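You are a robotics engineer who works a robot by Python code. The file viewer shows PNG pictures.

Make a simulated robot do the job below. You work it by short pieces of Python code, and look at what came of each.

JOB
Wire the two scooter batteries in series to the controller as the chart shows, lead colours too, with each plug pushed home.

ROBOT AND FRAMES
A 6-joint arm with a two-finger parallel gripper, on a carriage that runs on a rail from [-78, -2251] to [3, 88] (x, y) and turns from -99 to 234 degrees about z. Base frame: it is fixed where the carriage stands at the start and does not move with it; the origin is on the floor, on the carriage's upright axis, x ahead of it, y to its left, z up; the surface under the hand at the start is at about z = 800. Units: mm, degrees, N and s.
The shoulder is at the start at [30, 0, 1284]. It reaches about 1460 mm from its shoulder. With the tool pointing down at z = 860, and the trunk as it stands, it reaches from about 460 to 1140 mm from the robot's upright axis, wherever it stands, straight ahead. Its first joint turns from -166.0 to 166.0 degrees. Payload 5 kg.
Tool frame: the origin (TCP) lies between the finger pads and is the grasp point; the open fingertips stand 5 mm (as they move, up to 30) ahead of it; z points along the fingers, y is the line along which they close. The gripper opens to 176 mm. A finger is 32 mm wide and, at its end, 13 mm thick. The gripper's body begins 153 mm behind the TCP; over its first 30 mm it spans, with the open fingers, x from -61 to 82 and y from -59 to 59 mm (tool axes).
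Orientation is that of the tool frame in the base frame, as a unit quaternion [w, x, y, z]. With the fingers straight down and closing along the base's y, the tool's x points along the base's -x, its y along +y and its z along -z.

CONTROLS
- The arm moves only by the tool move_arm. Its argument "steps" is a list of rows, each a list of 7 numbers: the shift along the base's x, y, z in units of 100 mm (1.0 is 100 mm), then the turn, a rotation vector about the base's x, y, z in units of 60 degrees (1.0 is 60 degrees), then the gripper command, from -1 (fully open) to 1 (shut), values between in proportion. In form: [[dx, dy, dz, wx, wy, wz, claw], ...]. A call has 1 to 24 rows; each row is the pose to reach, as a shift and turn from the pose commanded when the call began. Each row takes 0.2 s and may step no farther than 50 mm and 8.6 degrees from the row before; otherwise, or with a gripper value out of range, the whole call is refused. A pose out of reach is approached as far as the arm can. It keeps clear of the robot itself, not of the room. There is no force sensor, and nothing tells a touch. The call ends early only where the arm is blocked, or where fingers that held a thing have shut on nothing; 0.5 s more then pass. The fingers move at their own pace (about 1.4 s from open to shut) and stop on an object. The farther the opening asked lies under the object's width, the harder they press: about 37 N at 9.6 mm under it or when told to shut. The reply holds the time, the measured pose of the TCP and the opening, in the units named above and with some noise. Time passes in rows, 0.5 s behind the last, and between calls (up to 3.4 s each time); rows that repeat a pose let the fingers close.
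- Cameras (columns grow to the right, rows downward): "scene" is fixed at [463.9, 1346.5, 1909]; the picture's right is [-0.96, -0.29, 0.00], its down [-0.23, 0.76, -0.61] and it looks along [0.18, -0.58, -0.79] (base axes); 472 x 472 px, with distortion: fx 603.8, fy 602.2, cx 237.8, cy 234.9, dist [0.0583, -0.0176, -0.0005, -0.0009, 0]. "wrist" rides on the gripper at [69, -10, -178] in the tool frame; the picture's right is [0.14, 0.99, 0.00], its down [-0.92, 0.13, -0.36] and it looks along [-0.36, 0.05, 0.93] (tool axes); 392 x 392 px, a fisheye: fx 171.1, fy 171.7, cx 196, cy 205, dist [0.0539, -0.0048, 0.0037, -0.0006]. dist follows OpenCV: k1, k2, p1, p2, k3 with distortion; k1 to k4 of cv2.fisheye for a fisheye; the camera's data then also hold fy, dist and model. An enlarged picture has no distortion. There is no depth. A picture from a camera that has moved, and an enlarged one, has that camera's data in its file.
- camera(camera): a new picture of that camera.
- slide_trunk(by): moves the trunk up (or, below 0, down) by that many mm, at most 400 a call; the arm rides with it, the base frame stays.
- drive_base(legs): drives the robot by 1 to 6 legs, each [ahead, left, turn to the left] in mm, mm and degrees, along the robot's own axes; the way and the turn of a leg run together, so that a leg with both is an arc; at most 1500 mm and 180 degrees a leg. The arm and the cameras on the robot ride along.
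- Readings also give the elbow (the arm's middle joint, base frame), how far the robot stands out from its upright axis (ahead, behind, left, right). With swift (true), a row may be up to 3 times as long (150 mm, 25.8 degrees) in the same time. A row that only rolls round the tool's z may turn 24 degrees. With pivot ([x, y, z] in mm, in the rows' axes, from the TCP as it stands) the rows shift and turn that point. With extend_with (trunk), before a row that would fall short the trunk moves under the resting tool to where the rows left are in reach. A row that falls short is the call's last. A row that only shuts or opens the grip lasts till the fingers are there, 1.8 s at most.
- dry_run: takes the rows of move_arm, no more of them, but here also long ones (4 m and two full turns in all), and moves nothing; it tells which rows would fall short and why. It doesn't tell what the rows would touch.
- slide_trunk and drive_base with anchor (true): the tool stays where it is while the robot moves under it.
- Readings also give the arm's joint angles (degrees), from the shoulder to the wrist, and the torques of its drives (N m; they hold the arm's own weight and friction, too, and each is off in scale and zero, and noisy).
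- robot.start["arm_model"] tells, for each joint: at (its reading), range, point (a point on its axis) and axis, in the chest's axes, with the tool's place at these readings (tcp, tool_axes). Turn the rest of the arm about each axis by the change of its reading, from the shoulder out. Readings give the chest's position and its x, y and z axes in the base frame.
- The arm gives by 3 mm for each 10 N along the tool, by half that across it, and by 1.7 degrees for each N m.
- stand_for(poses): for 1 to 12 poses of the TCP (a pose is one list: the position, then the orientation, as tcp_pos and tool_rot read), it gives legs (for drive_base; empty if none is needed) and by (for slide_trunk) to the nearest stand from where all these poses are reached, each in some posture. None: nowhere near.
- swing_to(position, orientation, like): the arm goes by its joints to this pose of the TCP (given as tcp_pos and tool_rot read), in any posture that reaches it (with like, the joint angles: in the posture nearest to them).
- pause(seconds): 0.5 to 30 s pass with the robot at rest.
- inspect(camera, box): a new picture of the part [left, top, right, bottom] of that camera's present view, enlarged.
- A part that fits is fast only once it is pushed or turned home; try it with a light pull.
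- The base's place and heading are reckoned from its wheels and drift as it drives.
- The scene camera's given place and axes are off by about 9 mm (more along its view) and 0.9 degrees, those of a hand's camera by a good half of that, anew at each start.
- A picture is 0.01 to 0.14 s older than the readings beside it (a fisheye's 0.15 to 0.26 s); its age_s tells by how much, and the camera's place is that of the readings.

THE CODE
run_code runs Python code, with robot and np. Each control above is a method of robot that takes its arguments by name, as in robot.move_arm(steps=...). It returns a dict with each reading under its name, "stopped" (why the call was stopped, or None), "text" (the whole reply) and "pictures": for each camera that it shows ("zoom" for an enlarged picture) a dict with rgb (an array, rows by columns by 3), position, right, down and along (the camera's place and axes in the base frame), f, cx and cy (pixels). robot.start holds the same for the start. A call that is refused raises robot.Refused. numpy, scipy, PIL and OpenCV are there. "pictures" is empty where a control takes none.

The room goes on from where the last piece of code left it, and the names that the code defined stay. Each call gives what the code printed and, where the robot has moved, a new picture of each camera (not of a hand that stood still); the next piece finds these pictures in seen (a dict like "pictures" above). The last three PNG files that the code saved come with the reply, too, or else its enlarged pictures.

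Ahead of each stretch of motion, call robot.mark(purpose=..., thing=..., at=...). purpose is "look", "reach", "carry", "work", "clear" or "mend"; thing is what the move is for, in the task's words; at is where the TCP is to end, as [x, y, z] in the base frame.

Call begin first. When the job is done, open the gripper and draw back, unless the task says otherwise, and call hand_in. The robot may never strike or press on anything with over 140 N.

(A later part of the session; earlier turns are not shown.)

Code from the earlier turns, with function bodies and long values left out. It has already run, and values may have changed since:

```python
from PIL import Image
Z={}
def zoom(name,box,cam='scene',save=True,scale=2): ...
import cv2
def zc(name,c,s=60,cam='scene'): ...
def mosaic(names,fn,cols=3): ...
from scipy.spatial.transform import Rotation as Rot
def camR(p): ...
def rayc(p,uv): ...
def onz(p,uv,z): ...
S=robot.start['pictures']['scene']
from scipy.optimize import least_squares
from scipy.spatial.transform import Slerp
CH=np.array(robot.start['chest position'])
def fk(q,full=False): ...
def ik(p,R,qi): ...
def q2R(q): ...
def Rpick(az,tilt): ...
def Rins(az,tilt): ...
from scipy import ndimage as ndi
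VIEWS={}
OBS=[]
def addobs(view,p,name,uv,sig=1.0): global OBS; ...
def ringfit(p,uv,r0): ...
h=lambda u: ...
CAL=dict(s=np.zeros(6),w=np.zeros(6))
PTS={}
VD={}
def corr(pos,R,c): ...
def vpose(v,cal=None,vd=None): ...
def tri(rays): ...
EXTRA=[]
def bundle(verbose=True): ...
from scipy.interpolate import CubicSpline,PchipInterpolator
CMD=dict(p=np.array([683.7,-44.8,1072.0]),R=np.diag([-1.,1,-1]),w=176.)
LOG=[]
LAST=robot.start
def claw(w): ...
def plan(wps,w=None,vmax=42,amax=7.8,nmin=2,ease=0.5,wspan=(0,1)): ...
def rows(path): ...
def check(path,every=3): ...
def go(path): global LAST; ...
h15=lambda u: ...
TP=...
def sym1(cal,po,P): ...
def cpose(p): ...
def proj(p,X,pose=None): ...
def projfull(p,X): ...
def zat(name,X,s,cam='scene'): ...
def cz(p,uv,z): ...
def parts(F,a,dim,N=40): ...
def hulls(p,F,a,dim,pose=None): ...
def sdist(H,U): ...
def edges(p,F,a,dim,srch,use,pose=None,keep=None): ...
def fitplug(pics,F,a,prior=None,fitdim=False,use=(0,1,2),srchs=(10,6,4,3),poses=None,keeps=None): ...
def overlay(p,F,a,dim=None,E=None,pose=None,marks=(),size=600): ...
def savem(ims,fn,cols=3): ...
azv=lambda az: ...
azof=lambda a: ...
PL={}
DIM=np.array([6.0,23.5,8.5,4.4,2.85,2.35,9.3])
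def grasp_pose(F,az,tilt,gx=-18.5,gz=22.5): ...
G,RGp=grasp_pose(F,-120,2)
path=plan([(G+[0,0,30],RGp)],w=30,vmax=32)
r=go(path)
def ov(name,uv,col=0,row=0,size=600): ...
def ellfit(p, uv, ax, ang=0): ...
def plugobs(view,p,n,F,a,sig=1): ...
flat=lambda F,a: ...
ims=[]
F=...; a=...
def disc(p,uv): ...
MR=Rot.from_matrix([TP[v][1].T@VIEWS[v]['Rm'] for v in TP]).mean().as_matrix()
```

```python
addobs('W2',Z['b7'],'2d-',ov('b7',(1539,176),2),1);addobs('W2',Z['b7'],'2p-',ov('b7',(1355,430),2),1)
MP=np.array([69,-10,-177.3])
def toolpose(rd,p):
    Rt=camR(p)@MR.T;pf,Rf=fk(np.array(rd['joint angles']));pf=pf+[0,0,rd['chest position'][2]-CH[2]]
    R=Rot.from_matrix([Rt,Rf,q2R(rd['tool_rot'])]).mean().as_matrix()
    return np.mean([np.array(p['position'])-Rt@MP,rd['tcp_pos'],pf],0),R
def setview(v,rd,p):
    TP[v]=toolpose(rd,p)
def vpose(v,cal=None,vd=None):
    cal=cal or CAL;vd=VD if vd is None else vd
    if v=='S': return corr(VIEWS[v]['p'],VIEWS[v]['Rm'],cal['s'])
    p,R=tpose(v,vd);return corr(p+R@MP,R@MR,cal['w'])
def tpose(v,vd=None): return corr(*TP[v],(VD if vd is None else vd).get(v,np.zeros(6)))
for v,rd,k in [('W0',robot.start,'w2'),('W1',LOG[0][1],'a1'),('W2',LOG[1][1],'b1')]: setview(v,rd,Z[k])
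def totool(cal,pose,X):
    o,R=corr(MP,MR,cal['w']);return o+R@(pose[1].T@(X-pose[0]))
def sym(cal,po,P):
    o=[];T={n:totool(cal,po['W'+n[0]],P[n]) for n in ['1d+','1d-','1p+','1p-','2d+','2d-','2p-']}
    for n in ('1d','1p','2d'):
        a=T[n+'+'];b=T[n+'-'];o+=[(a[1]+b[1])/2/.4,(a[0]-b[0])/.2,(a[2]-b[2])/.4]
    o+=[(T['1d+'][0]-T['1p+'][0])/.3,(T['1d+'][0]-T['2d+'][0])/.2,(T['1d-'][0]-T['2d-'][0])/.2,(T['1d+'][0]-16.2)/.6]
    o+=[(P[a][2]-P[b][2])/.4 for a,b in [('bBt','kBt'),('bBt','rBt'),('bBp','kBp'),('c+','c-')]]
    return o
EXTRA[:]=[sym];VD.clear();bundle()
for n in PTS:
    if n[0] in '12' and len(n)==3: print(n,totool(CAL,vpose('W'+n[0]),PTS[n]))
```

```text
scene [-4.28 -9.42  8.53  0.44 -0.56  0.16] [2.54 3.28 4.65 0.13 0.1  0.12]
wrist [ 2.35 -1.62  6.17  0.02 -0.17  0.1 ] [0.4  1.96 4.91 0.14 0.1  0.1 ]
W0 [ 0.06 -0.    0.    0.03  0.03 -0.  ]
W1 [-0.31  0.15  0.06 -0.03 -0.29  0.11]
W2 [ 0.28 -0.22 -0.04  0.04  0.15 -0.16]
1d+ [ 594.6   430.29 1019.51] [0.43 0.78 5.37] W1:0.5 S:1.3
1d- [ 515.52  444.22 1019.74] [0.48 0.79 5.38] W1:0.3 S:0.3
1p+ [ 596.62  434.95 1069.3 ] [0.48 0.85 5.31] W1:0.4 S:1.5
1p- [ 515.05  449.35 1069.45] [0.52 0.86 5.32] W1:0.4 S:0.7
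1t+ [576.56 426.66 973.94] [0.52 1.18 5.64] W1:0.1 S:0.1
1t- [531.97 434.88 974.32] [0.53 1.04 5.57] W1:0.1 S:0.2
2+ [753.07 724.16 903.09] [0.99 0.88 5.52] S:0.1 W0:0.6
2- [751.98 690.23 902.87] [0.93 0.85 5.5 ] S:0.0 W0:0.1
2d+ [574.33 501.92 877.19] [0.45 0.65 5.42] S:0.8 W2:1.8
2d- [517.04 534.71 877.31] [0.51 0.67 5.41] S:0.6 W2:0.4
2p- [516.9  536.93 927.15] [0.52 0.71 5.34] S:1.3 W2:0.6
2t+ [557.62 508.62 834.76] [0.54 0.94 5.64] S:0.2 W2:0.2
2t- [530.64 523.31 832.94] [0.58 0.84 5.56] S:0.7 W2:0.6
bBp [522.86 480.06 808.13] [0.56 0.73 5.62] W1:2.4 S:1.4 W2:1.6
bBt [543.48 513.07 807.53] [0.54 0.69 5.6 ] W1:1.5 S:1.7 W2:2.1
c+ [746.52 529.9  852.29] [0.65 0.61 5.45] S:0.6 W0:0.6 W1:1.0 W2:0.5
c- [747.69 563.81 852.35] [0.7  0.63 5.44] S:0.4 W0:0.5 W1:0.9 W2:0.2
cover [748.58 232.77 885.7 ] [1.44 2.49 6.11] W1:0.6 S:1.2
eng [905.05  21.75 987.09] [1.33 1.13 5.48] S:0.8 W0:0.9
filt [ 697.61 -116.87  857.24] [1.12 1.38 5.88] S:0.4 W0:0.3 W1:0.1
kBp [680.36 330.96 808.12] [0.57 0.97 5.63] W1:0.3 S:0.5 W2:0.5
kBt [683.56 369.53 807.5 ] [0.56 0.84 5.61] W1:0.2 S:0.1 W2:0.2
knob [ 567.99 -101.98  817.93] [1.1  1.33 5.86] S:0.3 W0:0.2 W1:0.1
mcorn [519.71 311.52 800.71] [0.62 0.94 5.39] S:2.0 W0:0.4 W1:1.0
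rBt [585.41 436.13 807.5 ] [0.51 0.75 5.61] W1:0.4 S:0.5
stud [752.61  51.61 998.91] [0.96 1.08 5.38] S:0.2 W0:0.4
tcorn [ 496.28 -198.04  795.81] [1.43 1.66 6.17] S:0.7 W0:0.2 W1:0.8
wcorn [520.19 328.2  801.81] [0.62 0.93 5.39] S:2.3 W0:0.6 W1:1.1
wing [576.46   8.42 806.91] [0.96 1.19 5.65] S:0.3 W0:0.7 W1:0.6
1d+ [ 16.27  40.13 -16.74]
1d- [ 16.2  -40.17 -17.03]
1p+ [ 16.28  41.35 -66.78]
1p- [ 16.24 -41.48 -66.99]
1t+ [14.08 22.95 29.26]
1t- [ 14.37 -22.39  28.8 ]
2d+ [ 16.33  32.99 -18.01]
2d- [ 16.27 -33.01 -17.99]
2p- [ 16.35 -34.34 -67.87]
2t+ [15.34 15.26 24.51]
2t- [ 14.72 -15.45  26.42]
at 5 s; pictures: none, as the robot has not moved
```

```python
import inspect as _i
VS=np.array([.7,.7,.7,.25,.25,.25])
def bundle(verbose=True,show=None):
    names=sorted({o[1] for o in OBS if sum(1 for x in OBS if x[1]==o[1])>1});ws=[v for v in VIEWS if v!='S']
    ob=[o for o in OBS if o[1] in names]
    P0=[tri([(vpose(o[0])[0],vpose(o[0])[1]@o[2]) for o in ob if o[1]==n]) for n in names]
    def un(x): return dict(s=x[:6],w=x[6:12]),{v:x[12+6*i:18+6*i] for i,v in enumerate(ws)},dict(zip(names,x[12+6*len(ws):].reshape(-1,3)))
    def f(x):
        cal,vd,P=un(x);po={v:vpose(v,cal,vd) for v in VIEWS};r=[]
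        for v,n,d,s in ob:
            c=po[v][1].T@(P[n]-po[v][0]);r+=list((c[:2]/c[2]-d[:2]/d[2])/s)
        r+=list(cal['s']/[7,7,12,.7,.7,.7])+list(cal['w']/[4,4,6,.4,.4,.4])
        for v in ws: r+=list(vd[v]/VS)
        for e in EXTRA: r+=list(e(cal,po,P))
        return np.array(r)
    s=least_squares(f,np.r_[CAL['s'],CAL['w'],np.zeros(6*len(ws)),np.ravel(P0)],loss='soft_l1',f_scale=2)
    cal,vd,P=un(s.x);CAL.update(cal);VD.update(vd);PTS.update(P)
    sd=np.sqrt(np.diag(np.linalg.inv(s.jac.T@s.jac)));c2,_,P2=un(sd)
    if verbose:
        print('scene',cal['s'],c2['s']);print('wrist',cal['w'],c2['w'])
        for v in ws: print(v,vd[v])
        for n in (show or names): print(n,P[n],P2[n],' '.join('%s:%.1f'%(o[0],np.hypot(*s.fun[2*i:2*i+2])) for i,o in enumerate(ob) if o[1]==n))
EXTRA.append(lambda cal,po,P:[((totool(cal,po['W1'],P['1t+'])[2]+totool(cal,po['W1'],P['1t-'])[2])/2-29)/1.5])
bundle(show=['bBt','bBp','kBt','c+','c-','2+','2-','2d+','2d-','2t+','2t-','wcorn'])
for n in ['1t+','1t-','1d+','2d+','2d-','2t+','2t-']: print(n,totool(CAL,vpose('W'+n[0]),PTS[n]))
for n in ['bBt','bBp']: print(n,totool(CAL,vpose('W2'),PTS[n]))
def tray(p,uv):
    o,R=corr(MP,MR,CAL['w']);return o,R@rayc(p,uv)
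for k,uv in [('b1',ov('b1',(464,234))),('b1',ov('b1',(195,197))),('a7',h15((637-588,92))),('a6',h15((541,98)))]:
    o,d=tray(Z[k],uv);print(o+d*(14.4-o[0])/d[0])
```

```text
scene [-2.99 -9.5   6.86  0.46 -0.63  0.26] [3.65 3.4  4.62 0.14 0.15 0.16]
wrist [ 2.11 -1.25  5.91  0.08 -0.08  0.17] [0.53 0.97 1.75 0.18 0.16 0.11]
W0 [-0.03  0.06 -0.13  0.13  0.05  0.02]
W1 [-0.29 -0.12 -0.14 -0.06 -0.37  0.14]
W2 [ 0.28 -0.05  0.32  0.06  0.32 -0.21]
bBt [543.77 512.99 807.47] [0.74 0.86 2.  ] W1:1.5 S:1.5 W2:2.0
bBp [523.11 479.91 807.78] [0.74 0.86 2.03] W1:2.2 S:1.0 W2:1.4
kBt [683.99 369.05 807.41] [0.82 0.99 2.02] W1:0.4 S:0.3 W2:0.8
c+ [746.9  529.71 852.81] [0.9  0.82 1.95] S:0.6 W0:0.5 W1:0.8 W2:0.4
c- [748.12 563.66 852.9 ] [0.95 0.86 1.96] S:0.2 W0:0.3 W1:1.0 W2:0.3
2+ [753.55 724.01 903.47] [1.27 1.13 2.11] S:0.1 W0:0.4
2- [752.44 690.05 903.26] [1.2  1.08 2.07] S:0.0 W0:0.0
2d+ [574.46 501.67 877.17] [0.62 0.77 1.88] S:1.0 W2:1.7
2d- [517.11 534.46 877.22] [0.68 0.82 1.86] S:0.4 W2:0.4
2t+ [557.84 508.53 834.87] [0.71 1.05 2.32] S:0.2 W2:0.1
2t- [530.85 523.18 832.9 ] [0.75 0.98 2.16] S:0.7 W2:0.6
wcorn [520.34 328.35 802.63] [0.8  1.05 2.14] S:2.0 W0:0.5 W1:1.0
1t+ [13.96 23.1  29.07]
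1t- [ 14.3  -22.28  28.64]
1d+ [ 16.15  40.18 -17.11]
2d+ [ 16.21  33.07 -18.31]
2d- [ 16.18 -32.99 -18.2 ]
2t+ [15.29 15.34 24.09]
2t- [ 14.66 -15.36  26.15]
bBt [13.06  0.98 51.6 ]
bBp [-25.9   -0.52  52.57]
[14.4  15.68 27.23]
[ 14.4 -15.3  27.8]
[14.4  22.88 27.51]
[ 14.4  -22.3   28.19]
at 5 s; pictures: none, as the robot has not moved
```

```python
path=plan([(CMD['p']+[0,0,-29.3]+azv(-120)*0.6,CMD['R'])],w=26,vmax=13)
path.append((path[-1][0],path[-1][1],0.))
r=go(path)
def inhand(tag,F0=(-18.5,0,22.5),a0=(-1,0,0),zprior=None,srchs=(10,6,4,3),use=(0,2)):
    p=zc(tag,(193,216),44,'wrist');pose=corr(MP,MR,CAL['w'])
    pr=lambda F,a:[F[1]/1.,a[1]/.02,(a[2]-a0[2])/.08]+([(F[2]-zprior)/1.] if zprior else [])
    F,a,_,E=fitplug([p],F0,a0,prior=pr,poses=[pose],srchs=srchs,use=use)
    print('in hand',F,a,'pitch',np.degrees(np.arcsin(a[2])),'tip',F+9.3*a);return F,a,overlay(p,F,a,E=E[0],pose=pose)
HF,Ha,im=inhand('h1',a0=(-1,0,.035),use=(0,1,2))
zat('b2',CMD['p']+[0,0,-15],44)
savem([im,overlay(Z['h1'],None,a),overlay(Z['b2'],CMD['p']+CMD['R']@HF,CMD['R']@Ha)],'o.png')
```

```text
stopped None t 6.9 tcp [537.5, 503.8, 830.7] err [ 1.33  0.75 -0.44] [-0.02 -0.03  0.  ] w 12.2 
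 q [-45.0, 56.2, 0.0, 109.4, -1.7, 16.4, 166.7] tq [-1.68, -62.64, 2.27, -11.27, -0.3, -0.05, 0.06] chest [0.5, -1.1, 1283.7]
in hand [-22.3    0.33  29.92] [-1.   -0.01 -0.  ] pitch -0.11499929543361635 tip [-31.6    0.21  29.9 ]
at 7 s; pictures: scene, wrist, o.png
```

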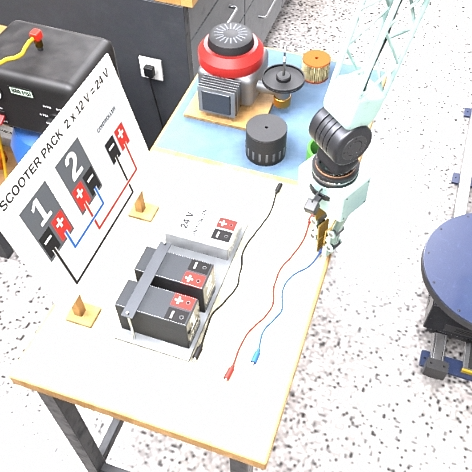

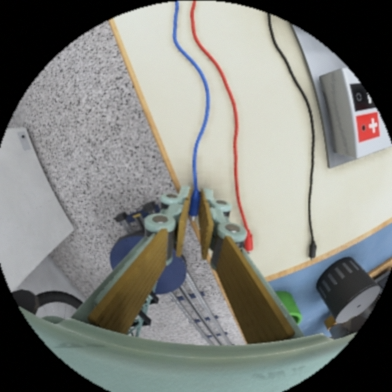

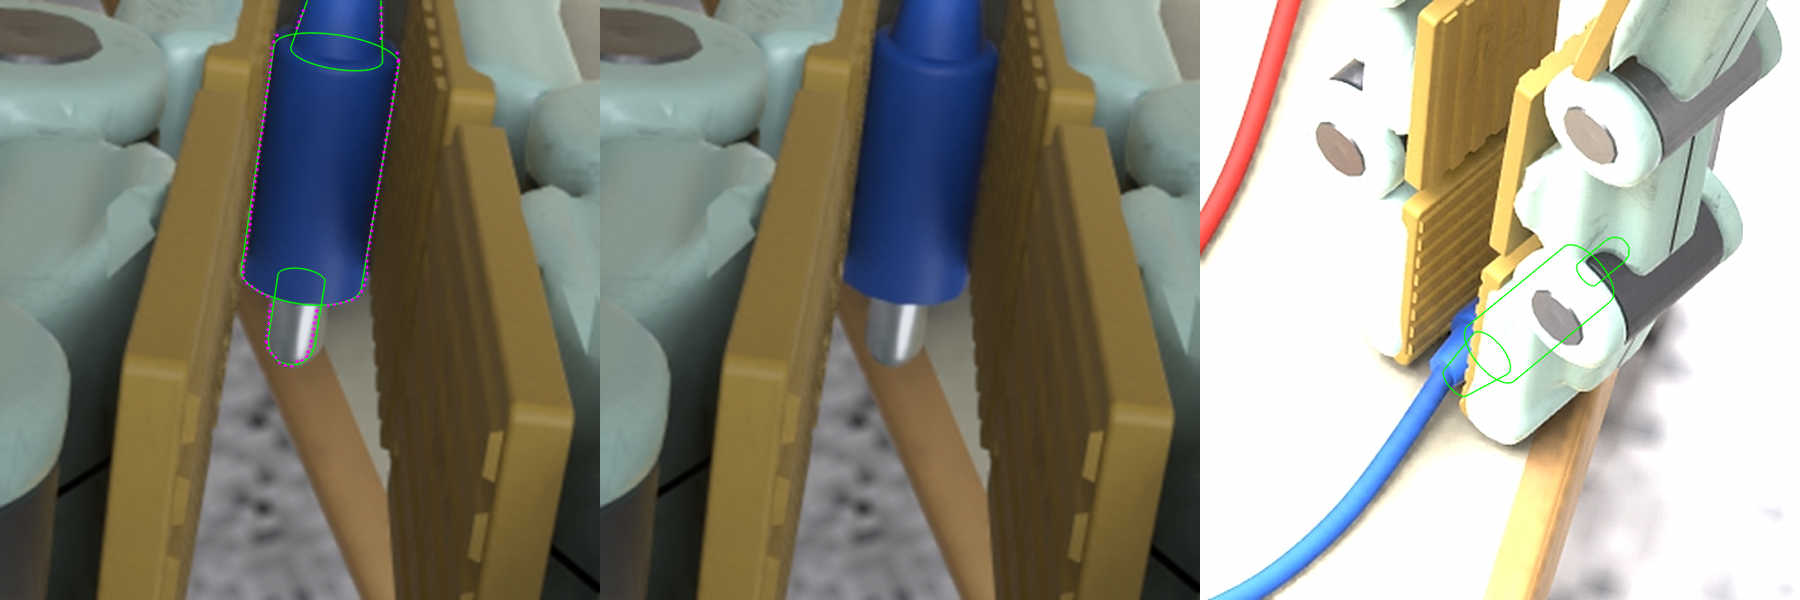

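```python
def inhand(tag,F0=(-18.5,0,22.5),a0=(-1,0,0),zprior=22.5,zs=.1,srchs=(10,6,4,3),use=(0,1,2)):
    p=zc(tag,(194,208),48,'wrist');pose=corr(MP,MR,CAL['w'])
    pr=lambda F,a:[F[1]/1.,a[1]/.02,(a[2]-a0[2])/.08]+([((F-12*a)[2]-zprior)/zs] if zprior else [])
    F,a,_,E=fitplug([p],F0,a0,prior=pr,poses=[pose],srchs=srchs,use=use)
    print('in hand',F,a,'pitch',np.degrees(np.arcsin(a[2])),'tip',F+9.3*a);return F,a,overlay(p,F,a,E=E[0],pose=pose)
HF,Ha,im0=inhand('h1',a0=(-1,0,.035),zprior=22.8)
SO={}
for o in OBS:
    if o[0]=='S' and o[1] in('1-','1+','2+','2-','c-','c+'):
        po,R=vpose('S');d=R@o[2];z=852.85 if o[1][0]=='c' else 903.3;SO[o[1]]=po+d*(z-po[2])/d[2]
print(SO)
def ins_pose(sock,HF,Ha,az,h,tilt=None):
    R=Rins(az,np.degrees(np.arcsin(Ha[2])) if tilt is None else tilt);return sock+[0,0,h]-R@(HF+9.3*Ha),R
P1,R1=ins_pose(SO['2-'],HF,Ha,0,12,tilt=3)
def mid(R0,R1,t): return Slerp([0,1],Rot.from_matrix([R0,R1]))(t).as_matrix()
R0=CMD['R'];p0=CMD['p']
path=plan([(p0+[6,12,45],mid(R0,R1,.04)),((640,630,965),mid(R0,R1,.6)),(P1+[-8,-3,22],mid(R0,R1,.97)),(P1,R1)]);print(P1);check(path)
```

```text
in hand [-19.14   0.06  23.19] [-1.   -0.01  0.03] pitch 1.7301927109815858 tip [-28.44  -0.02  23.47]
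{'1-': array([756.71, 811.52, 903.3 ]), '1+': array([755.51, 777.67, 903.3 ]), '2+': array([753.62, 723.9 , 903.3 ]), '2-': array([752.42, 690.07, 903.3 ]), 'c-': array([748.18, 563.61, 852.85]), 'c+': array([746.99, 529.81, 852.85])}
[730.47 690.05 944.93]
rows 15 min [ -62.06   48.02    0.     93.01 -133.12    7.68  166.7 ] max [-45.    74.65   0.   119.64  -1.7   81.3  348.99] step [ 1.91  3.85  0.    5.57 65.23  8.41 70.37]
would fall short: row 3, 4, 5, 6, 7, 8 (row 3: joint 6 at its end (1 is at the shoulder); short by 18.0 mm and 6.0 degrees; another posture of the arm reaches the last pose; with extend_with the robot looks for a place from which the rows are in reach)
at 7 s; pictures: scene, wrist, 056_zoom.png
```

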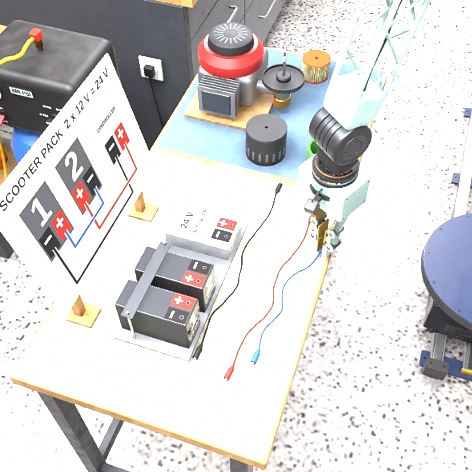

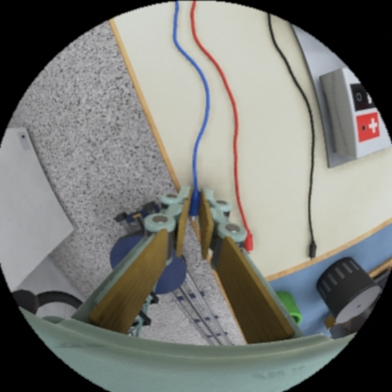

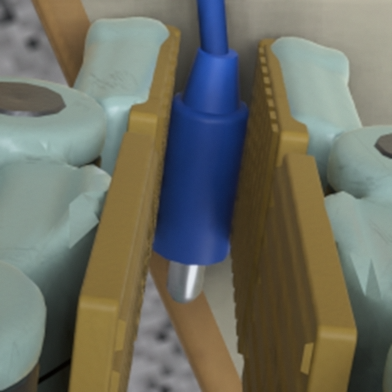

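```python
def ikpos(p,qw,qi):
    def f(x): return fk(np.r_[x[0],x[1],0,x[2],qw])[0]-p
    s=least_squares(f,np.array(qi)[[0,1,3]],method='lm');return np.r_[s.x[0],s.x[1],0,s.x[2],qw]
def planj(vias,P1,R1,qguess,w=None,vmax=48,amax=8.4,wspan=(0,1),hold0=0,hold1=0,vend=(14,10),acc=16):
    # vias: positions; the orientation is held for the first hold0 / last hold1 legs, and between them turned by the wrist's joints
    P=np.array([CMD['p']]+[np.array(v,float) for v in vias]+[P1]);T=np.r_[0,np.cumsum(np.linalg.norm(np.diff(P,axis=0),axis=1))];sp=PchipInterpolator(T,P)
    ta,tb=T[hold0],T[-1-hold1]
    qa,_=ik(sp(ta),CMD['R'],LAST['joint angles']);qb,e=ik(sp(tb),R1,qguess);print('from',qa,'to',qb,e)
    ts=np.linspace(0,T[-1],160);q=qa;Rs=[]
    for t in ts:
        u=np.clip((t-ta)/(tb-ta),0,1)
        if u<=0: Rs.append(CMD['R'])
        elif u>=1: Rs.append(R1)
        else:
            u=.6*u+.4*(3*u*u-2*u**3);q=ikpos(sp(t),qa[4:]+(qb[4:]-qa[4:])*u,q);Rs.append(fk(q)[1])
    RR=Rot.from_matrix(np.array(Rs));pp=sp(ts);dl=np.linalg.norm(np.diff(pp,axis=0),axis=1);da=np.degrees((RR[1:]*RR[:-1].inv()).magnitude())
    sl=np.cumsum(dl)-dl/2;v=np.minimum(vmax,np.minimum(np.sqrt(vend[0]**2/4+2*acc*sl),np.sqrt(vend[1]**2/4+2*acc*.6*(dl.sum()-sl))))
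    c=np.r_[0,np.cumsum(np.maximum(dl/v,da/amax))];n=int(np.ceil(c[-1]));tt=np.interp(np.arange(1,n+1)/n*c[-1],c,ts);R2=Slerp(ts,RR)(np.clip(tt,0,ts[-1]))
    w1=CMD['w'] if w is None else w
    return [(sp(tt[i]),R2[i].as_matrix(),CMD['w']+(w1-CMD['w'])*np.clip(((i+1)/n-wspan[0])/(wspan[1]-wspan[0]),0,1)) for i in range(n)]
BOX=np.array([[x,y,z] for x in(-61,82) for y in(-59,59) for z in(-153,-260)]+[[x,y,28] for x in(-16,16) for y in(-28,28)])
def show(path):
    q=np.array(LAST['joint angles'])
    for p,R,w in path:
        B=p+BOX@R.T;print(p.round(0),'z',R[:,2],'x',R[:,0],'w%.0f'%w,'body low %.0f tips low %.0f'%(B[:8,2].min(),B[8:,2].min()))
QF=np.array([-63,73,0,93,70,-75,165.]);QN=np.array([-63,73,0,93,-110,75,-15.])
P1,R1=ins_pose(SO['2-'],HF,Ha,-6,12,tilt=2)
path=planj([p0+[3,6,28],(600,590,950),(690,665,975),P1+[-2,-1,12]],P1,R1,QF,hold0=1,hold1=1);show(path);print(robot.dry_run(steps=rows(path))['text'])
```

```text
from [-45.32  54.01   0.   109.12  -1.57  18.81 166.81] to [-63.25  75.12   0.    88.58  70.55 -82.37 164.65] 8.810934302508013e-13
[537. 506. 846.] z [-0.02 -0.03 -1.  ] x [ 0.5   0.87 -0.03] w0 body low 996 tips low 817
[542. 514. 872.] z [ 0.01  0.02 -1.  ] x [0.54 0.84 0.02] w0 body low 1024 tips low 844
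[551. 528. 895.] z [ 0.08  0.11 -0.99] x [0.6  0.79 0.13] w0 body low 1038 tips low 865
[563. 544. 913.] z [ 0.17  0.18 -0.97] x [0.65 0.72 0.25] w0 body low 1046 tips low 882
[575. 560. 929.] z [ 0.28  0.23 -0.93] x [0.68 0.64 0.36] w0 body low 1049 tips low 897
[588. 576. 942.] z [ 0.39  0.26 -0.88] x [0.69 0.55 0.47] w0 body low 1046 tips low 909
[601. 591. 951.] z [ 0.5   0.27 -0.82] x [0.67 0.47 0.57] w0 body low 1038 tips low 917
[616. 605. 958.] z [ 0.62  0.26 -0.74] x [0.63 0.4  0.66] w0 body low 1026 tips low 924
[631. 619. 964.] z [ 0.72  0.24 -0.65] x [0.57 0.33 0.75] w0 body low 1012 tips low 931
[648. 633. 969.] z [ 0.81  0.2  -0.55] x [0.5  0.27 0.82] w0 body low 996 tips low 937
[665. 646. 973.] z [ 0.88  0.15 -0.44] x [0.41 0.21 0.89] w0 body low 979 tips low 942
[681. 658. 975.] z [ 0.94  0.1  -0.33] x [0.31 0.16 0.94] w0 body low 961 tips low 947
[698. 671. 974.] z [ 0.98  0.03 -0.22] x [0.21 0.1  0.97] w0 body low 943 tips low 950
[717. 684. 967.] z [ 0.99 -0.04 -0.11] x [0.11 0.04 0.99] w0 body low 921 tips low 947
[729. 692. 954.] z [ 0.99 -0.1  -0.03] x [ 0.03 -0.    1.  ] w0 body low 899 tips low 937
[730. 692. 945.] z [ 0.99 -0.1  -0.03] x [ 0.03 -0.    1.  ] w0 body low 889 tips low 928
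every row is in reach
at 7 s; pictures: scene, wrist
```

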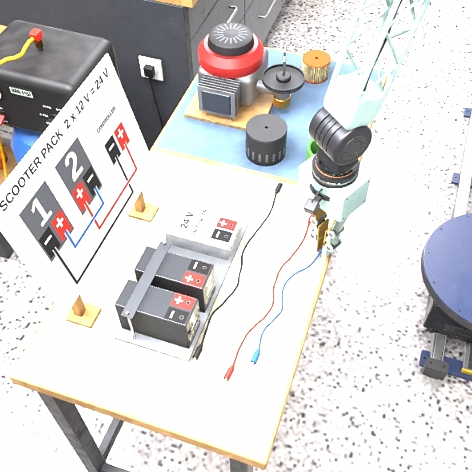

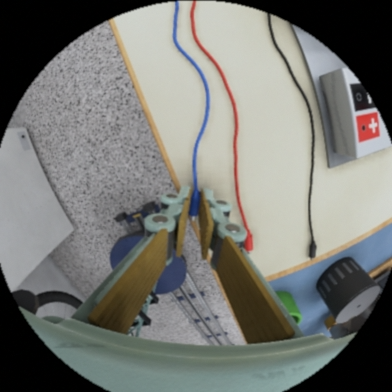

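```python
robot.mark(purpose='carry',thing='blue lead plug to battery 2 minus',at=[float(x) for x in P1-[0,0,12]])
r=go(path)
HF,Ha,im0=inhand('h1',HF,Ha,zprior=22.8)
zat('c1',SO['2-'],50,'wrist');zat('c2',SO['2-']+[0,0,30],44);zc('c3',(160,215),130,'wrist')
pt,Rt=toolpose(r,Z['c1'])
savem([im0,overlay(Z['c1'],None,a,marks=SO.values()),overlay(Z['c2'],pt+Rt@HF,Rt@Ha,marks=SO.values()),overlay(Z['c3'],None,a,marks=SO.values())],'o.png',2)
```

```text
stopped None t 10.6 tcp [729.5, 692.3, 940.6] err [-0.58 -0.1  -3.94] [-0.28 -0.28  0.01] w 12.2 
 q [-63.1, 76.5, 0.0, 87.5, 70.3, -82.7, 164.7] tq [-2.11, -72.75, 2.6, -13.79, -1.3, -3.25, 0.11] chest [0.6, -1.1, 1283.8]
in hand [-18.98  -0.02  22.71] [-1.   -0.01 -0.01] pitch -0.4003917160870246 tip [-28.28  -0.09  22.64]
at 11 s; pictures: scene, wrist, o.png
```

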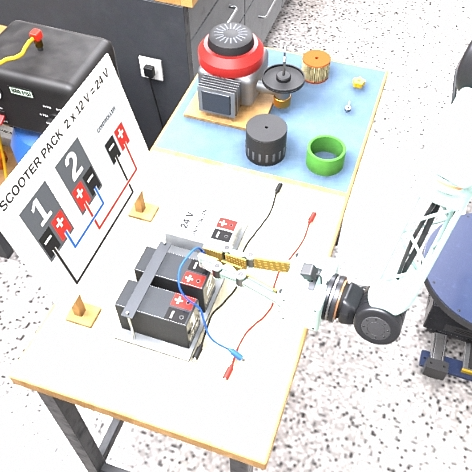

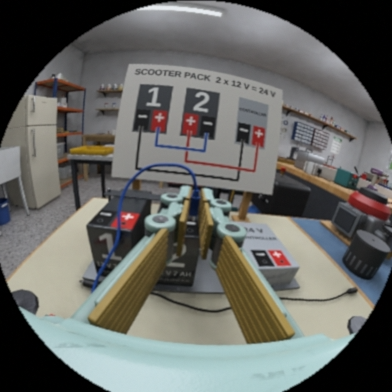

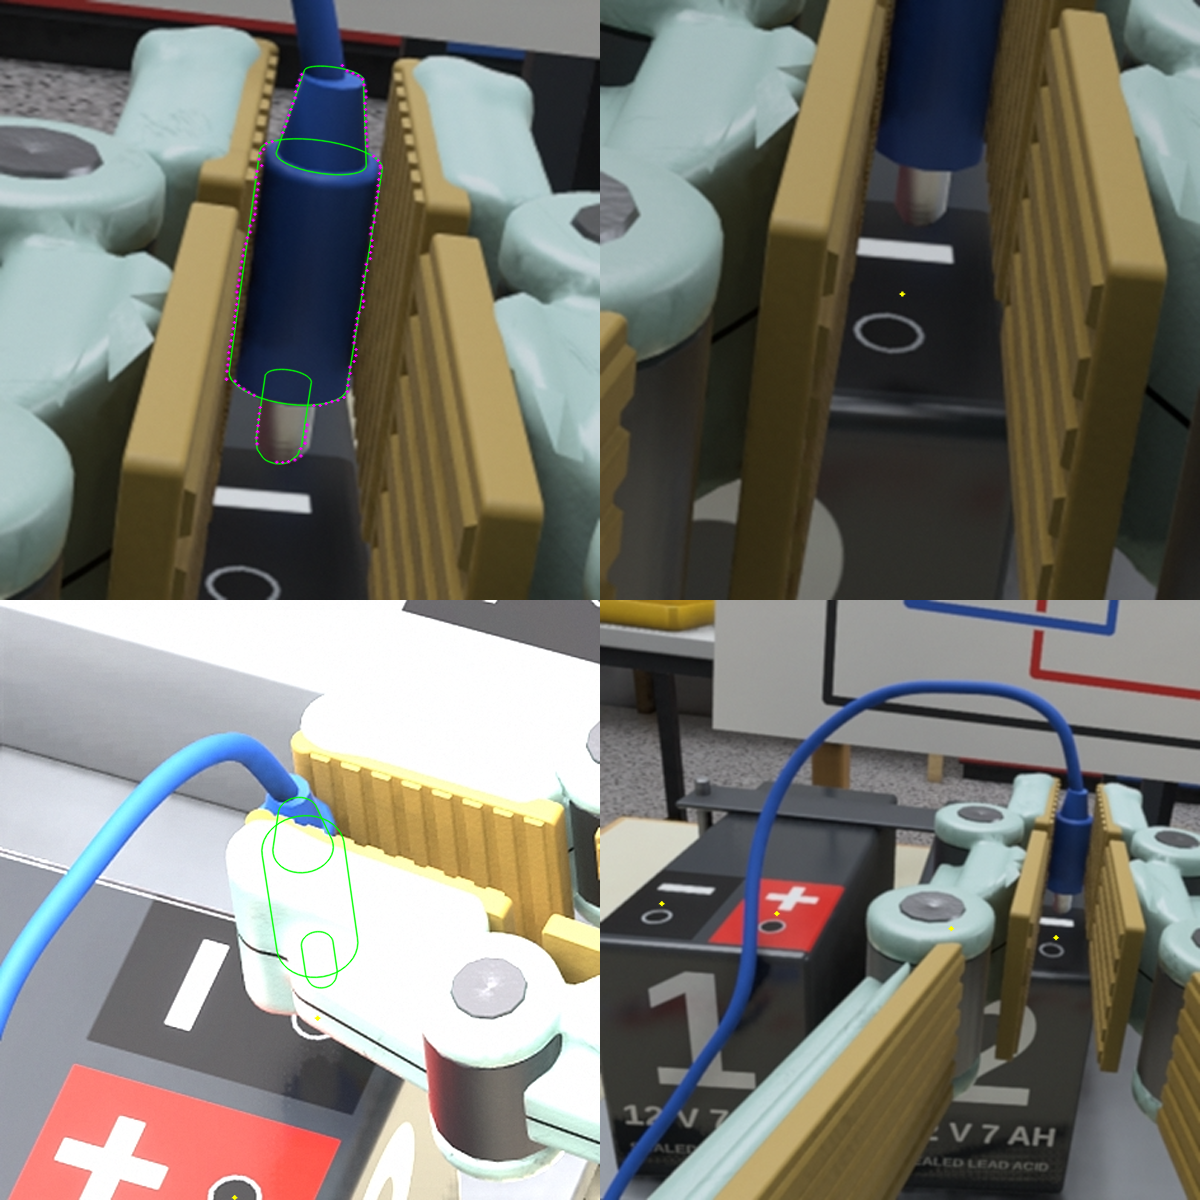

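```python
print(Z['c1']['position'],Z['c1']['age_s'])
old=dict(Z)
zat('c1',SO['2-'],50,'wrist');zat('c2',SO['2-']+[0,0,30],44);zat('c4',(SO['1-']+SO['1+'])/2,44,'wrist');zat('c5',(SO['c-']+SO['c+'])/2,44,'wrist');zc('c6',(196,215),110,'wrist');zat('c7',SO['2-']+[-60,0,50],66)
print(Z['c1']['position'],Z['c1']['age_s'])
savem([overlay(Z[k],None,a,marks=SO.values()) for k in ['c1','c2','c4','c5','c6','c7']],'o.png',3)
```

```text
[ 556.2  721.3 1016.7] 0.209
[ 556.2  721.3 1016.7] 0.207
at 11 s; pictures: o.png
```

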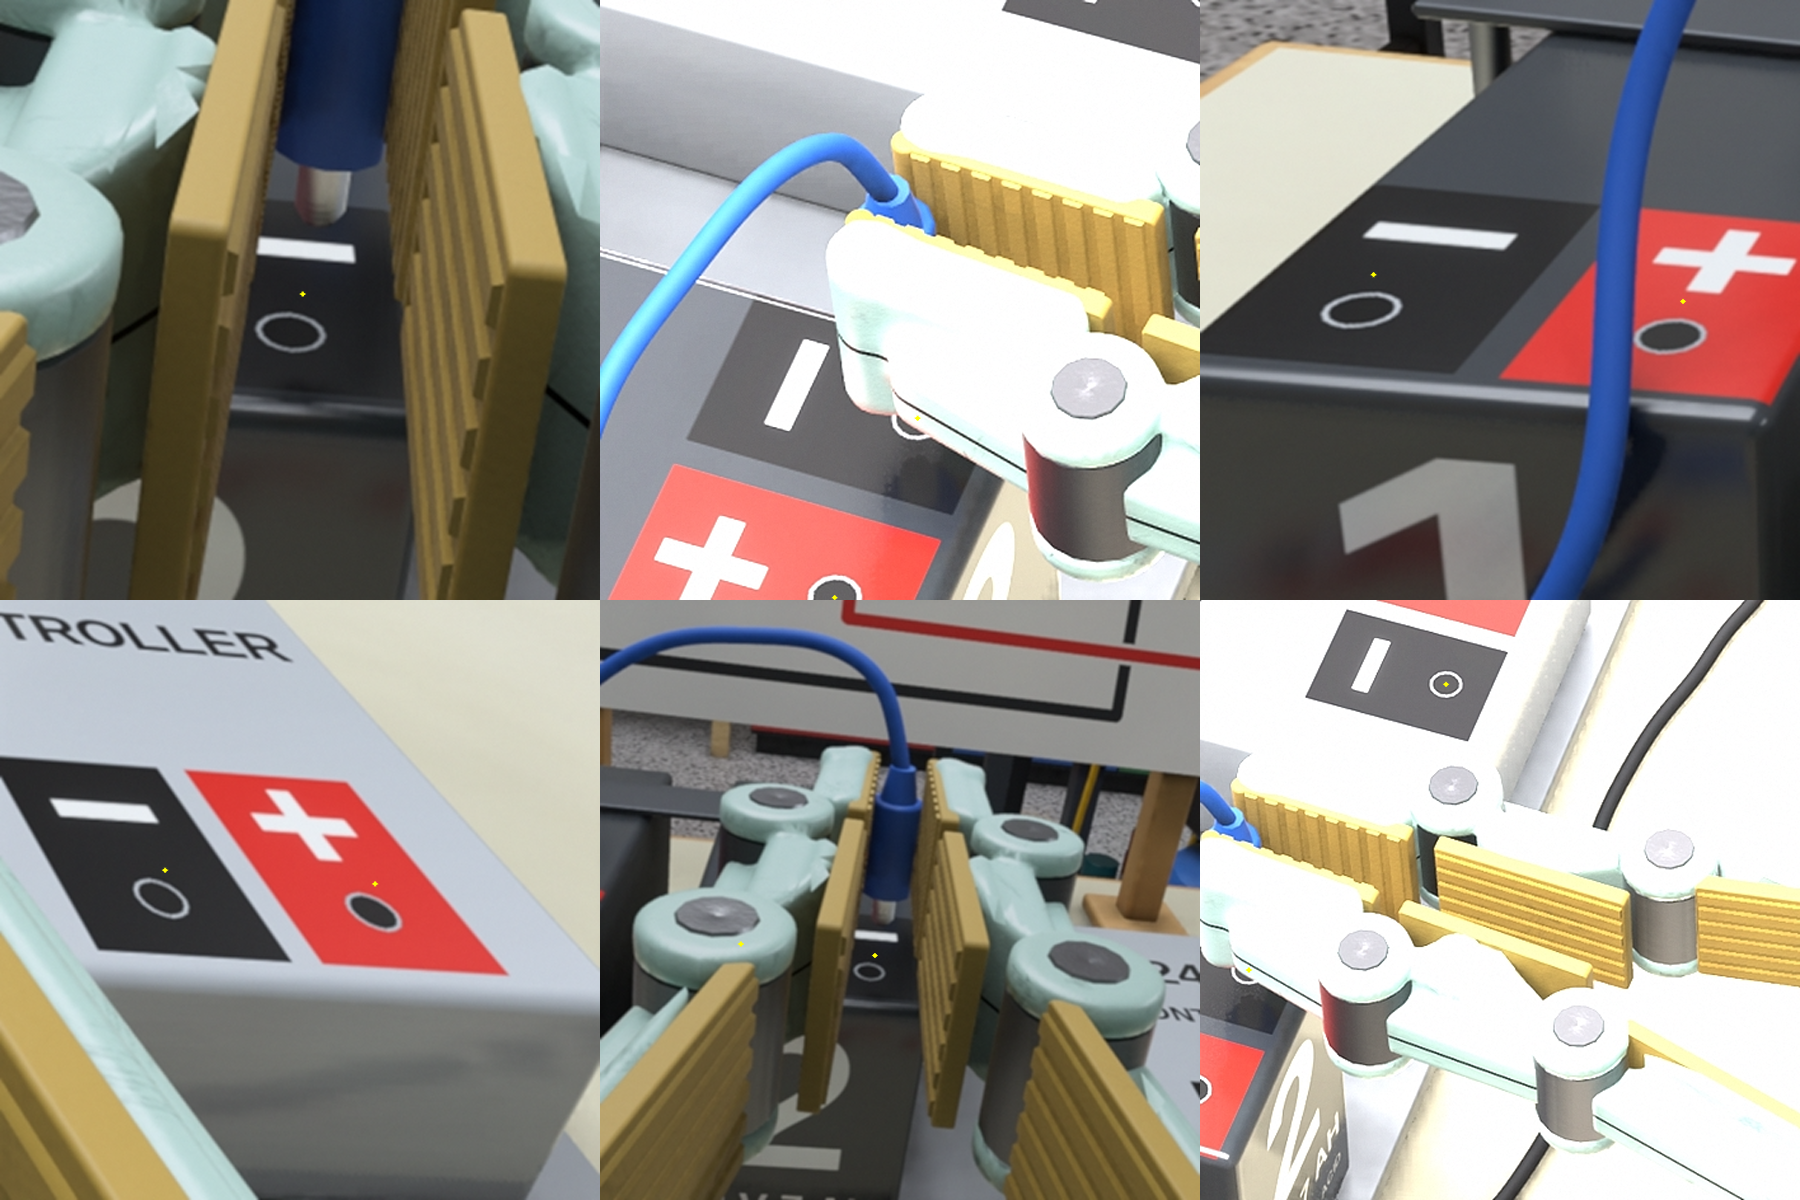

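```python
setview('W3',r,Z['c1'])
for n,k,uv,cr,ax,an in [('2-','c1',(291,332),(0,0),(22,12),5),('1-','c4',(1361,310),(2,0),(24,11),-8),('1+','c4',(1670,336),(2,0),(22,11),-5),('c-','c5',(161,898),(0,1),(19,11),25),('c+','c5',(373,911),(0,1),(18,10),25)]:
    e=ellfit(Z[k],ov(k,uv,*cr),ax,an);print(n,e,e[0]-ov(k,uv,*cr));addobs('W3',Z[k],n,e[0],0.6)
for n,a_,b_ in [('3d-',(777,797),(1363,949)),('3p-',(716,915),(1578,1025)),('3d+',(1024,830),(1453,784)),('3p+',(1089,961),(1668,849))]:
    addobs('W3',Z['c6'],n,ov('c6',a_,1,1),.7);addobs('S',Z['c7'],n,ov('c7',b_,2,1),.8)
def sym3(cal,po,P):
    o=[];T={n:totool(cal,po['W'+n[0]],P[n]) for n in ['3d+','3d-','3p+','3p-','1d+','1p+']}
    for n in ('3d','3p'):
        a=T[n+'+'];b=T[n+'-'];o+=[(a[1]+b[1])/2/.5,(a[0]-b[0])/.2,(a[2]-b[2])/.4,(a[0]-T['1d+'][0])/.2]
    o+=[(P['1-'][2]-P['2-'][2])/.3,(P['1+'][2]-P['2-'][2])/.3,(P['2+'][2]-P['2-'][2])/.2]
    return o
EXTRA.append(sym3);VS=np.array([1.3,1.3,1.3,.25,.25,.25])
bundle(show=['1-','1+','2+','2-','c-','c+','kBt','rBt','3d+','3d-','3p+','3p-'])
for n in ['1t+','1d+','2d+','3d+','3d-','3p+','3p-','2-']: print(n,totool(CAL,vpose('W'+(n[0] if len(n)==3 else '3')),PTS[n]))
HF,Ha,im0=inhand('h1',HF,Ha,zprior=22.8)
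pt,Rt=tpose('W3');print(pt,CMD['p'],'tip-sock',pt+Rt@(HF+9.3*Ha)-PTS['2-'],'axis',Rt@Ha*57.3)
zat('c8',pt+Rt@(HF-30*Ha),16)
savem([im0,overlay(Z['c8'],pt+Rt@HF,Rt@Ha,marks=[pt+Rt@(HF-32*Ha)]),overlay(Z['c8'],None,a)],'o.png')
```

```text
2- (array([189.45, 216.69]), array([11.22, 20.79]), 98.00732421875) [-0.5  -0.04]
1- (array([105. , 202.2]), array([ 9.85, 23.96]), 82.01317596435547) [-0.02 -0.16]
1+ (array([306.65, 219.26]), array([10.3 , 21.87]), 84.57083129882812) [-0.25 -0.08]
c- (array([104.86, 194.45]), array([ 9.09, 17.83]), 117.81370544433594) [-0.15 -0.07]
c+ (array([243.53, 203.45]), array([ 8.51, 18.54]), 118.6235122680664) [0.01 0.44]
scene [-6.24 -4.22  7.12  0.61 -0.5   0.2 ] [3.07 2.8  4.36 0.12 0.13 0.15]
wrist [ 2.64 -2.27  6.81 -0.02 -0.22  0.18] [0.42 0.72 1.13 0.15 0.14 0.1 ]
W0 [ 0.08  0.09 -0.75  0.22  0.16  0.01]
W1 [ 0.02 -0.12  0.45 -0.1  -0.46  0.11]
W2 [ 0.14 -0.18  1.35 -0.02  0.23 -0.21]
W3 [ 0.96  0.17  0.07  0.09 -0.05  0.14]
1- [757.13 812.24 899.9 ] [1.29 1.27 1.3 ] S:0.2 W3:0.2
1+ [755.93 778.29 899.9 ] [1.24 1.19 1.28] S:0.2 W3:0.2
2+ [754.02 724.33 899.83] [1.16 1.09 1.28] S:0.1 W0:0.5
2- [752.83 690.26 899.82] [1.11 1.01 1.26] S:0.5 W0:0.0 W3:0.3
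c- [748.35 563.6  849.88] [0.97 0.87 1.22] S:0.4 W0:0.4 W1:1.0 W2:0.4 W3:0.2
c+ [747.16 529.61 849.84] [0.94 0.84 1.22] S:0.5 W0:0.5 W1:0.8 W2:0.5 W3:0.2
kBt [683.96 368.52 804.86] [0.94 1.07 1.47] W1:0.3 S:0.4 W2:0.9
rBt [585.51 435.55 804.91] [0.9  0.95 1.47] W1:0.4 S:0.5
3d+ [709.74 670.68 959.49] [1.02 1.01 1.19] W3:2.3 S:2.5
3d- [714.7  717.03 959.45] [1.07 1.04 1.2 ] W3:0.3 S:0.4
3p+ [660.11 674.13 961.  ] [0.96 0.98 1.21] W3:0.6 S:1.1
3p- [665.31 723.46 960.96] [1.02 1.05 1.22] W3:0.1 S:0.1
1t+ [14.36 23.03 30.06]
1d+ [ 16.42  40.32 -15.65]
2d+ [ 16.47  33.18 -16.83]
3d+ [ 16.43  22.99 -18.19]
3d- [ 16.45 -23.62 -18.08]
3p+ [ 16.37  24.72 -67.93]
3p- [ 16.39 -24.88 -67.89]
2- [-41.9   -1.03  24.5 ]
in hand [-17.94  -0.32  19.57] [-0.96 -0.02 -0.27] pitch -15.640392327572071 tip [-26.9   -0.52  17.06]
[729.69 691.69 942.47] [730.08 692.4  944.54] tip-sock [-6.98  0.23 15.23] axis [-16.97   2.95 -54.65]
at 11 s; pictures: o.png
```

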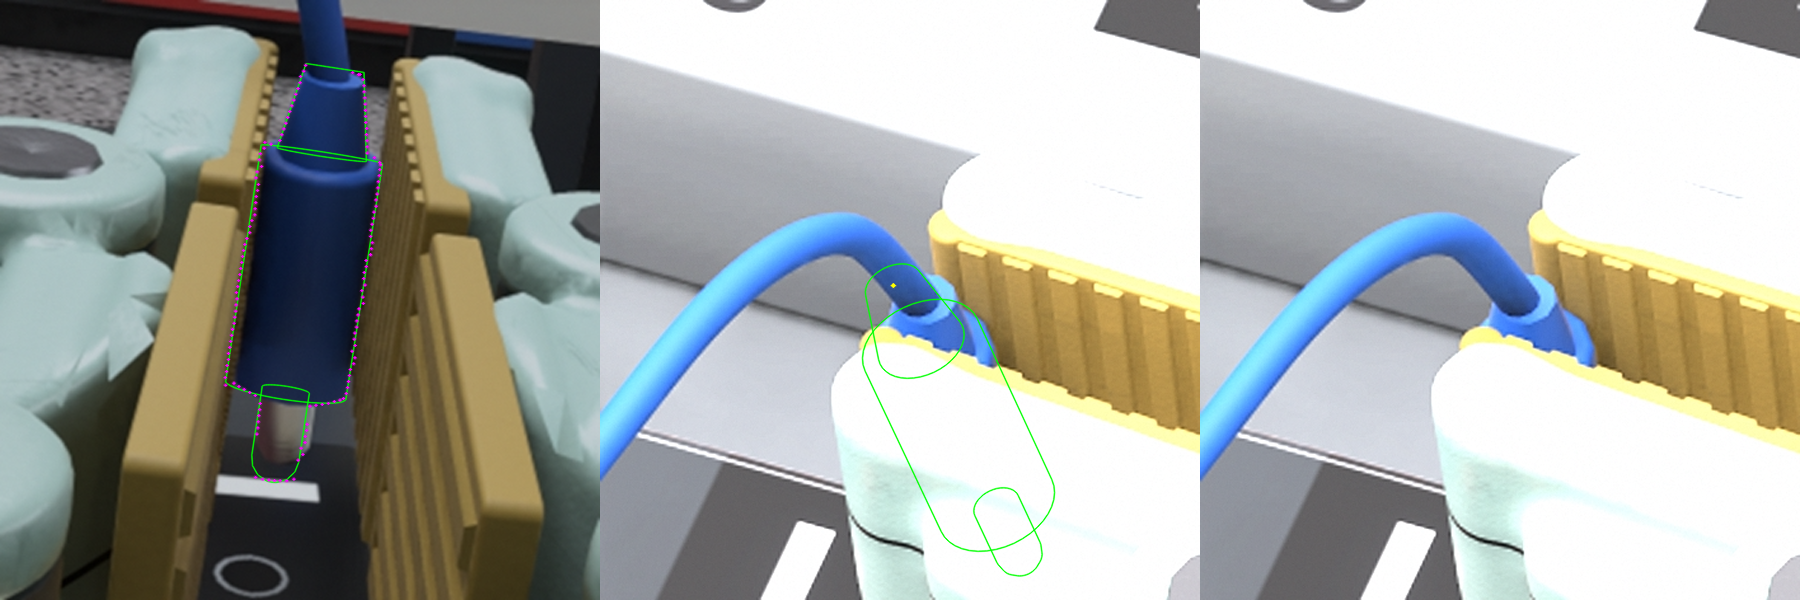

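```python
def tail3(view,pw,uw,ps,us):
    ow,Rw=vpose(view);os_,Rs=vpose('S');rays=[(ow,Rw@rayc(pw,uw)),(os_,Rs@rayc(ps,us))];X=tri(rays)
    print('miss',[np.linalg.norm(np.cross(X-o,d)).round(2) for o,d in rays]);return totool(CAL,(ow,Rw),X)
T=tail3('W3',Z['h1'],ov('h1',(334,77)),Z['c8'],ov('c8',(1527,301),2));print('tail',T)
def inhand(tag,F0=(-19,0,23.5),pitch=2,zt=23,srchs=(7,4,3),use=(0,1,2),new=True,ps=.004):
    p=zc(tag,(194,208),48,'wrist') if new else Z[tag];pose=corr(MP,MR,CAL['w']);s=np.sin(np.radians(pitch))
    pr=lambda F,a:[F[1]/1.,a[1]/.01,(a[2]-s)/ps,((F-32*a)[2]-zt)/.05]
    F,a,_,E=fitplug([p],F0,(-1,0,s),prior=pr,poses=[pose],srchs=srchs,use=use)
    print('in hand',F,a,'pitch',np.degrees(np.arcsin(a[2])).round(1),'tip',F+9.3*a,'tail',F-32*a);return F,a,overlay(p,F,a,E=E[0],pose=pose)
HF,Ha,im0=inhand('h1',zt=T[2],new=False)
print('tip-sock',pt+Rt@(HF+9.3*Ha)-PTS['2-'],'axis',Rt@Ha*57.3)
savem([im0,overlay(Z['c8'],pt+Rt@HF,Rt@Ha,marks=[pt+Rt@(HF-32*Ha)])],'o.png')
```

```text
miss [np.float64(0.24), np.float64(0.24)]
tail [12.86  0.11 24.37]
in hand [-19.13  -0.03  25.13] [-1.   -0.01  0.02] pitch 1.4 tip [-28.43  -0.09  25.35] tail [12.86  0.18 24.37]
tip-sock [ 1.18 -1.05 13.43] axis [ -0.41   0.35 -57.3 ]
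at 11 s; pictures: o.png
```

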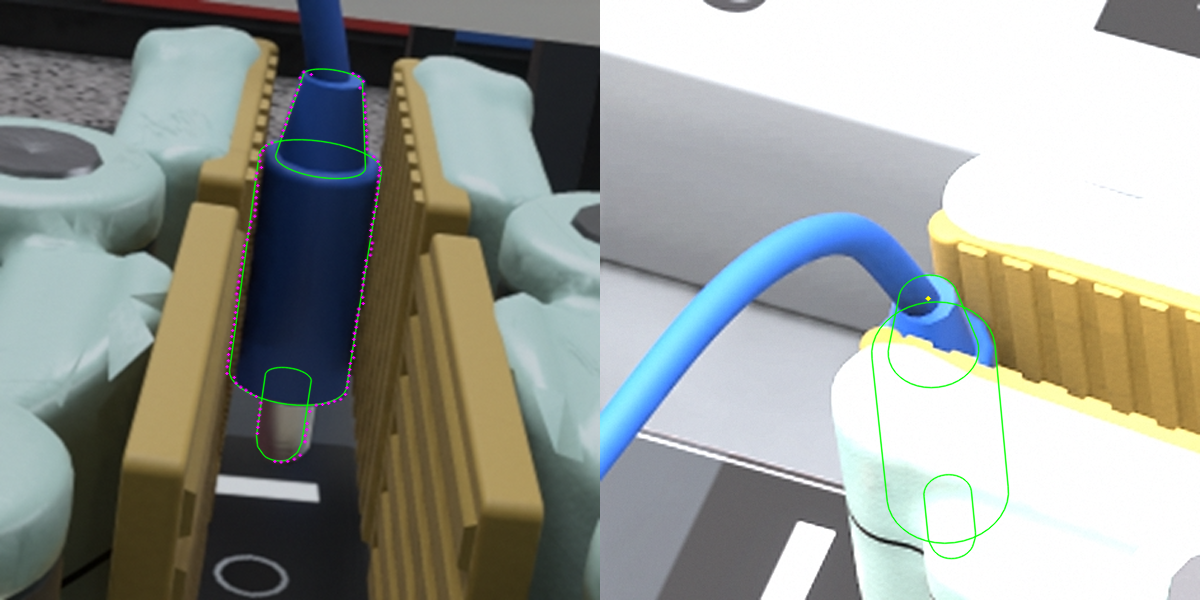

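```python
def tmatch(p0,uv,p1,uv1,half=40,sr=50):
    u=np.round(uv).astype(int);v=np.round(uv1).astype(int);N=p1['rgb'].shape[0]
    t=p0['rgb'][u[1]-half:u[1]+half+1,u[0]-half:u[0]+half+1].astype(np.float32)
    x0,y0=max(0,v[0]-half-sr),max(0,v[1]-half-sr);im=p1['rgb'][y0:v[1]+half+sr+1,x0:v[0]+half+sr+1].astype(np.float32)
    m=cv2.matchTemplate(im,t,cv2.TM_CCOEFF_NORMED);j,i=np.unravel_index(m.argmax(),m.shape)
    sub=lambda a,b,c:(a-c)/(2*(a-2*b+c))
    dx=sub(*m[j,i-1:i+2]) if 0<i<m.shape[1]-1 else 0;dy=sub(*m[j-1:j+2,i]) if 0<j<m.shape[0]-1 else 0
    return np.array([x0+i+half+dx,y0+j+half+dy])+(np.array(uv)-u),m.max()
def ringauto(p,X,pose,sr=30):
    t=np.linspace(0,2*np.pi,40,endpoint=False);C=np.c_[np.cos(t),np.sin(t),0*t];g=ndi.gaussian_filter(p['rgb'].astype(float).min(2),1)
    U=[proj(p,X+C*r_,pose) for r_ in(3.75,2.3,5.3)];d=np.array([(i,j) for i in range(-sr,sr+1) for j in range(-sr,sr+1)],float)
    def sc(d):
        v=[ndi.map_coordinates(g,[(u[None,:,1]+d[:,None,1]),(u[None,:,0]+d[:,None,0])],order=1) for u in U];return np.clip(v[0]-np.maximum(v[1],v[2]),0,90).mean(1)
    s=sc(d);b=d[s.argmax()];d=b+np.array([(i,j) for i in np.arange(-1.5,1.51,.1) for j in np.arange(-1.5,1.51,.1)]);s=sc(d)
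    return proj(p,X,pose)[0]+d[s.argmax()],s.max()
def wpose(pt,Rt): return corr(pt+Rt@MP,Rt@MR,CAL['w'])
def locate(rd,rings,ref,guess=None):
    # hand pose against the sockets: rings in the wrist picture, the plug's tail in the scene picture
    ps=[zat('r'+n,PTS[n],46,'wrist') for n in rings];p0,R0=toolpose(rd,ps[0]);g=p0+OFF if guess is None else guess;ob=[]
    for n,p in zip(rings,ps):
        uv,s=ringauto(p,PTS[n],wpose(g,R0));print(n,'score %.0f'%s,uv-proj(p,PTS[n],wpose(g,R0))[0])
        if s>10: ob.append((p,PTS[n],uv))
    rp,ruv,T=ref;q=zc('tl',BOXC(g+R0@T),rp['s']);us,s=tmatch(rp,ruv,q,proj(q,g+R0@T)[0]);print('tail match %.2f'%s,us-proj(q,g+R0@T)[0])
    def f(x):
        pt=g+x[:3];Rt=Rot.from_rotvec(x[3:],degrees=True).as_matrix()@R0
        return np.r_[np.ravel([(proj(p,X,wpose(pt,Rt))[0]-uv)/.7 for p,X,uv in ob]),(proj(q,pt+Rt@T)[0]-us)/3,x[:3]/3,x[3:]/.25]
    s=least_squares(f,np.zeros(6),loss='soft_l1');print('res',s.fun);pt=g+s.x[:3];Rt=Rot.from_rotvec(s.x[3:],degrees=True).as_matrix()@R0
    print('vs reading',pt-p0,'vs cmd',pt-CMD['p']);return pt,Rt
BOXC=lambda X:[int(v) for v in np.round(projfull(S,X))]
OFF=pt-TP['W3'][0];REF=(dict(Z['c8'],s=16),proj(Z['c8'],pt+Rt@T)[0],T)
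d=PTS['2-']+[0,0,2.5]-(pt+Rt@(HF+9.3*Ha))
r=go([(CMD['p']+d*[1,1,.6],CMD['R'],0.),(CMD['p']+d,CMD['R'],0.)])
pt,Rt=locate(r,['2-','1-','c+'],REF);print('tip-sock',pt+Rt@(HF+9.3*Ha)-PTS['2-'],'axis',Rt@Ha*57.3)
savem([overlay(Z['r2-'],pt+Rt@HF,Rt@Ha,pose=wpose(pt,Rt),marks=[PTS['2-']]),overlay(Z['r2-'],None,a),overlay(Z['tl'],pt+Rt@HF,Rt@Ha)],'o.png')
```

```text
stopped None t 12.0 tcp [728.1, 694.7, 933.6] err [-0.81  1.25 -0.  ] [-0.2  -0.2  -0.24] w 12.2 
 q [-63.3, 77.2, 0.0, 86.8, 70.6, -82.7, 164.7] tq [-0.61, -73.43, 1.62, -13.33, -1.33, -3.22, 0.08] chest [0.5, -1.0, 1283.7]
2- score 64 [-4.7  4.4]
1- score 79 [-1.   4.6]
c+ score 65 [-4.   1.6]
tail match 0.96 [4.53 0.6 ]
res [ 0.37  0.07 -0.1  -0.23 -0.02 -0.06  0.14 -2.85 -0.17 -0.18  0.37  0.26 -0.16  0.  ]
vs reading [-0.43 -0.73  2.06] vs cmd [-1.47 -0.47  1.62]
tip-sock [-1.06  0.13  6.21] axis [ -0.36   0.3  -57.3 ]
at 12 s; pictures: scene, wrist, o.png
```

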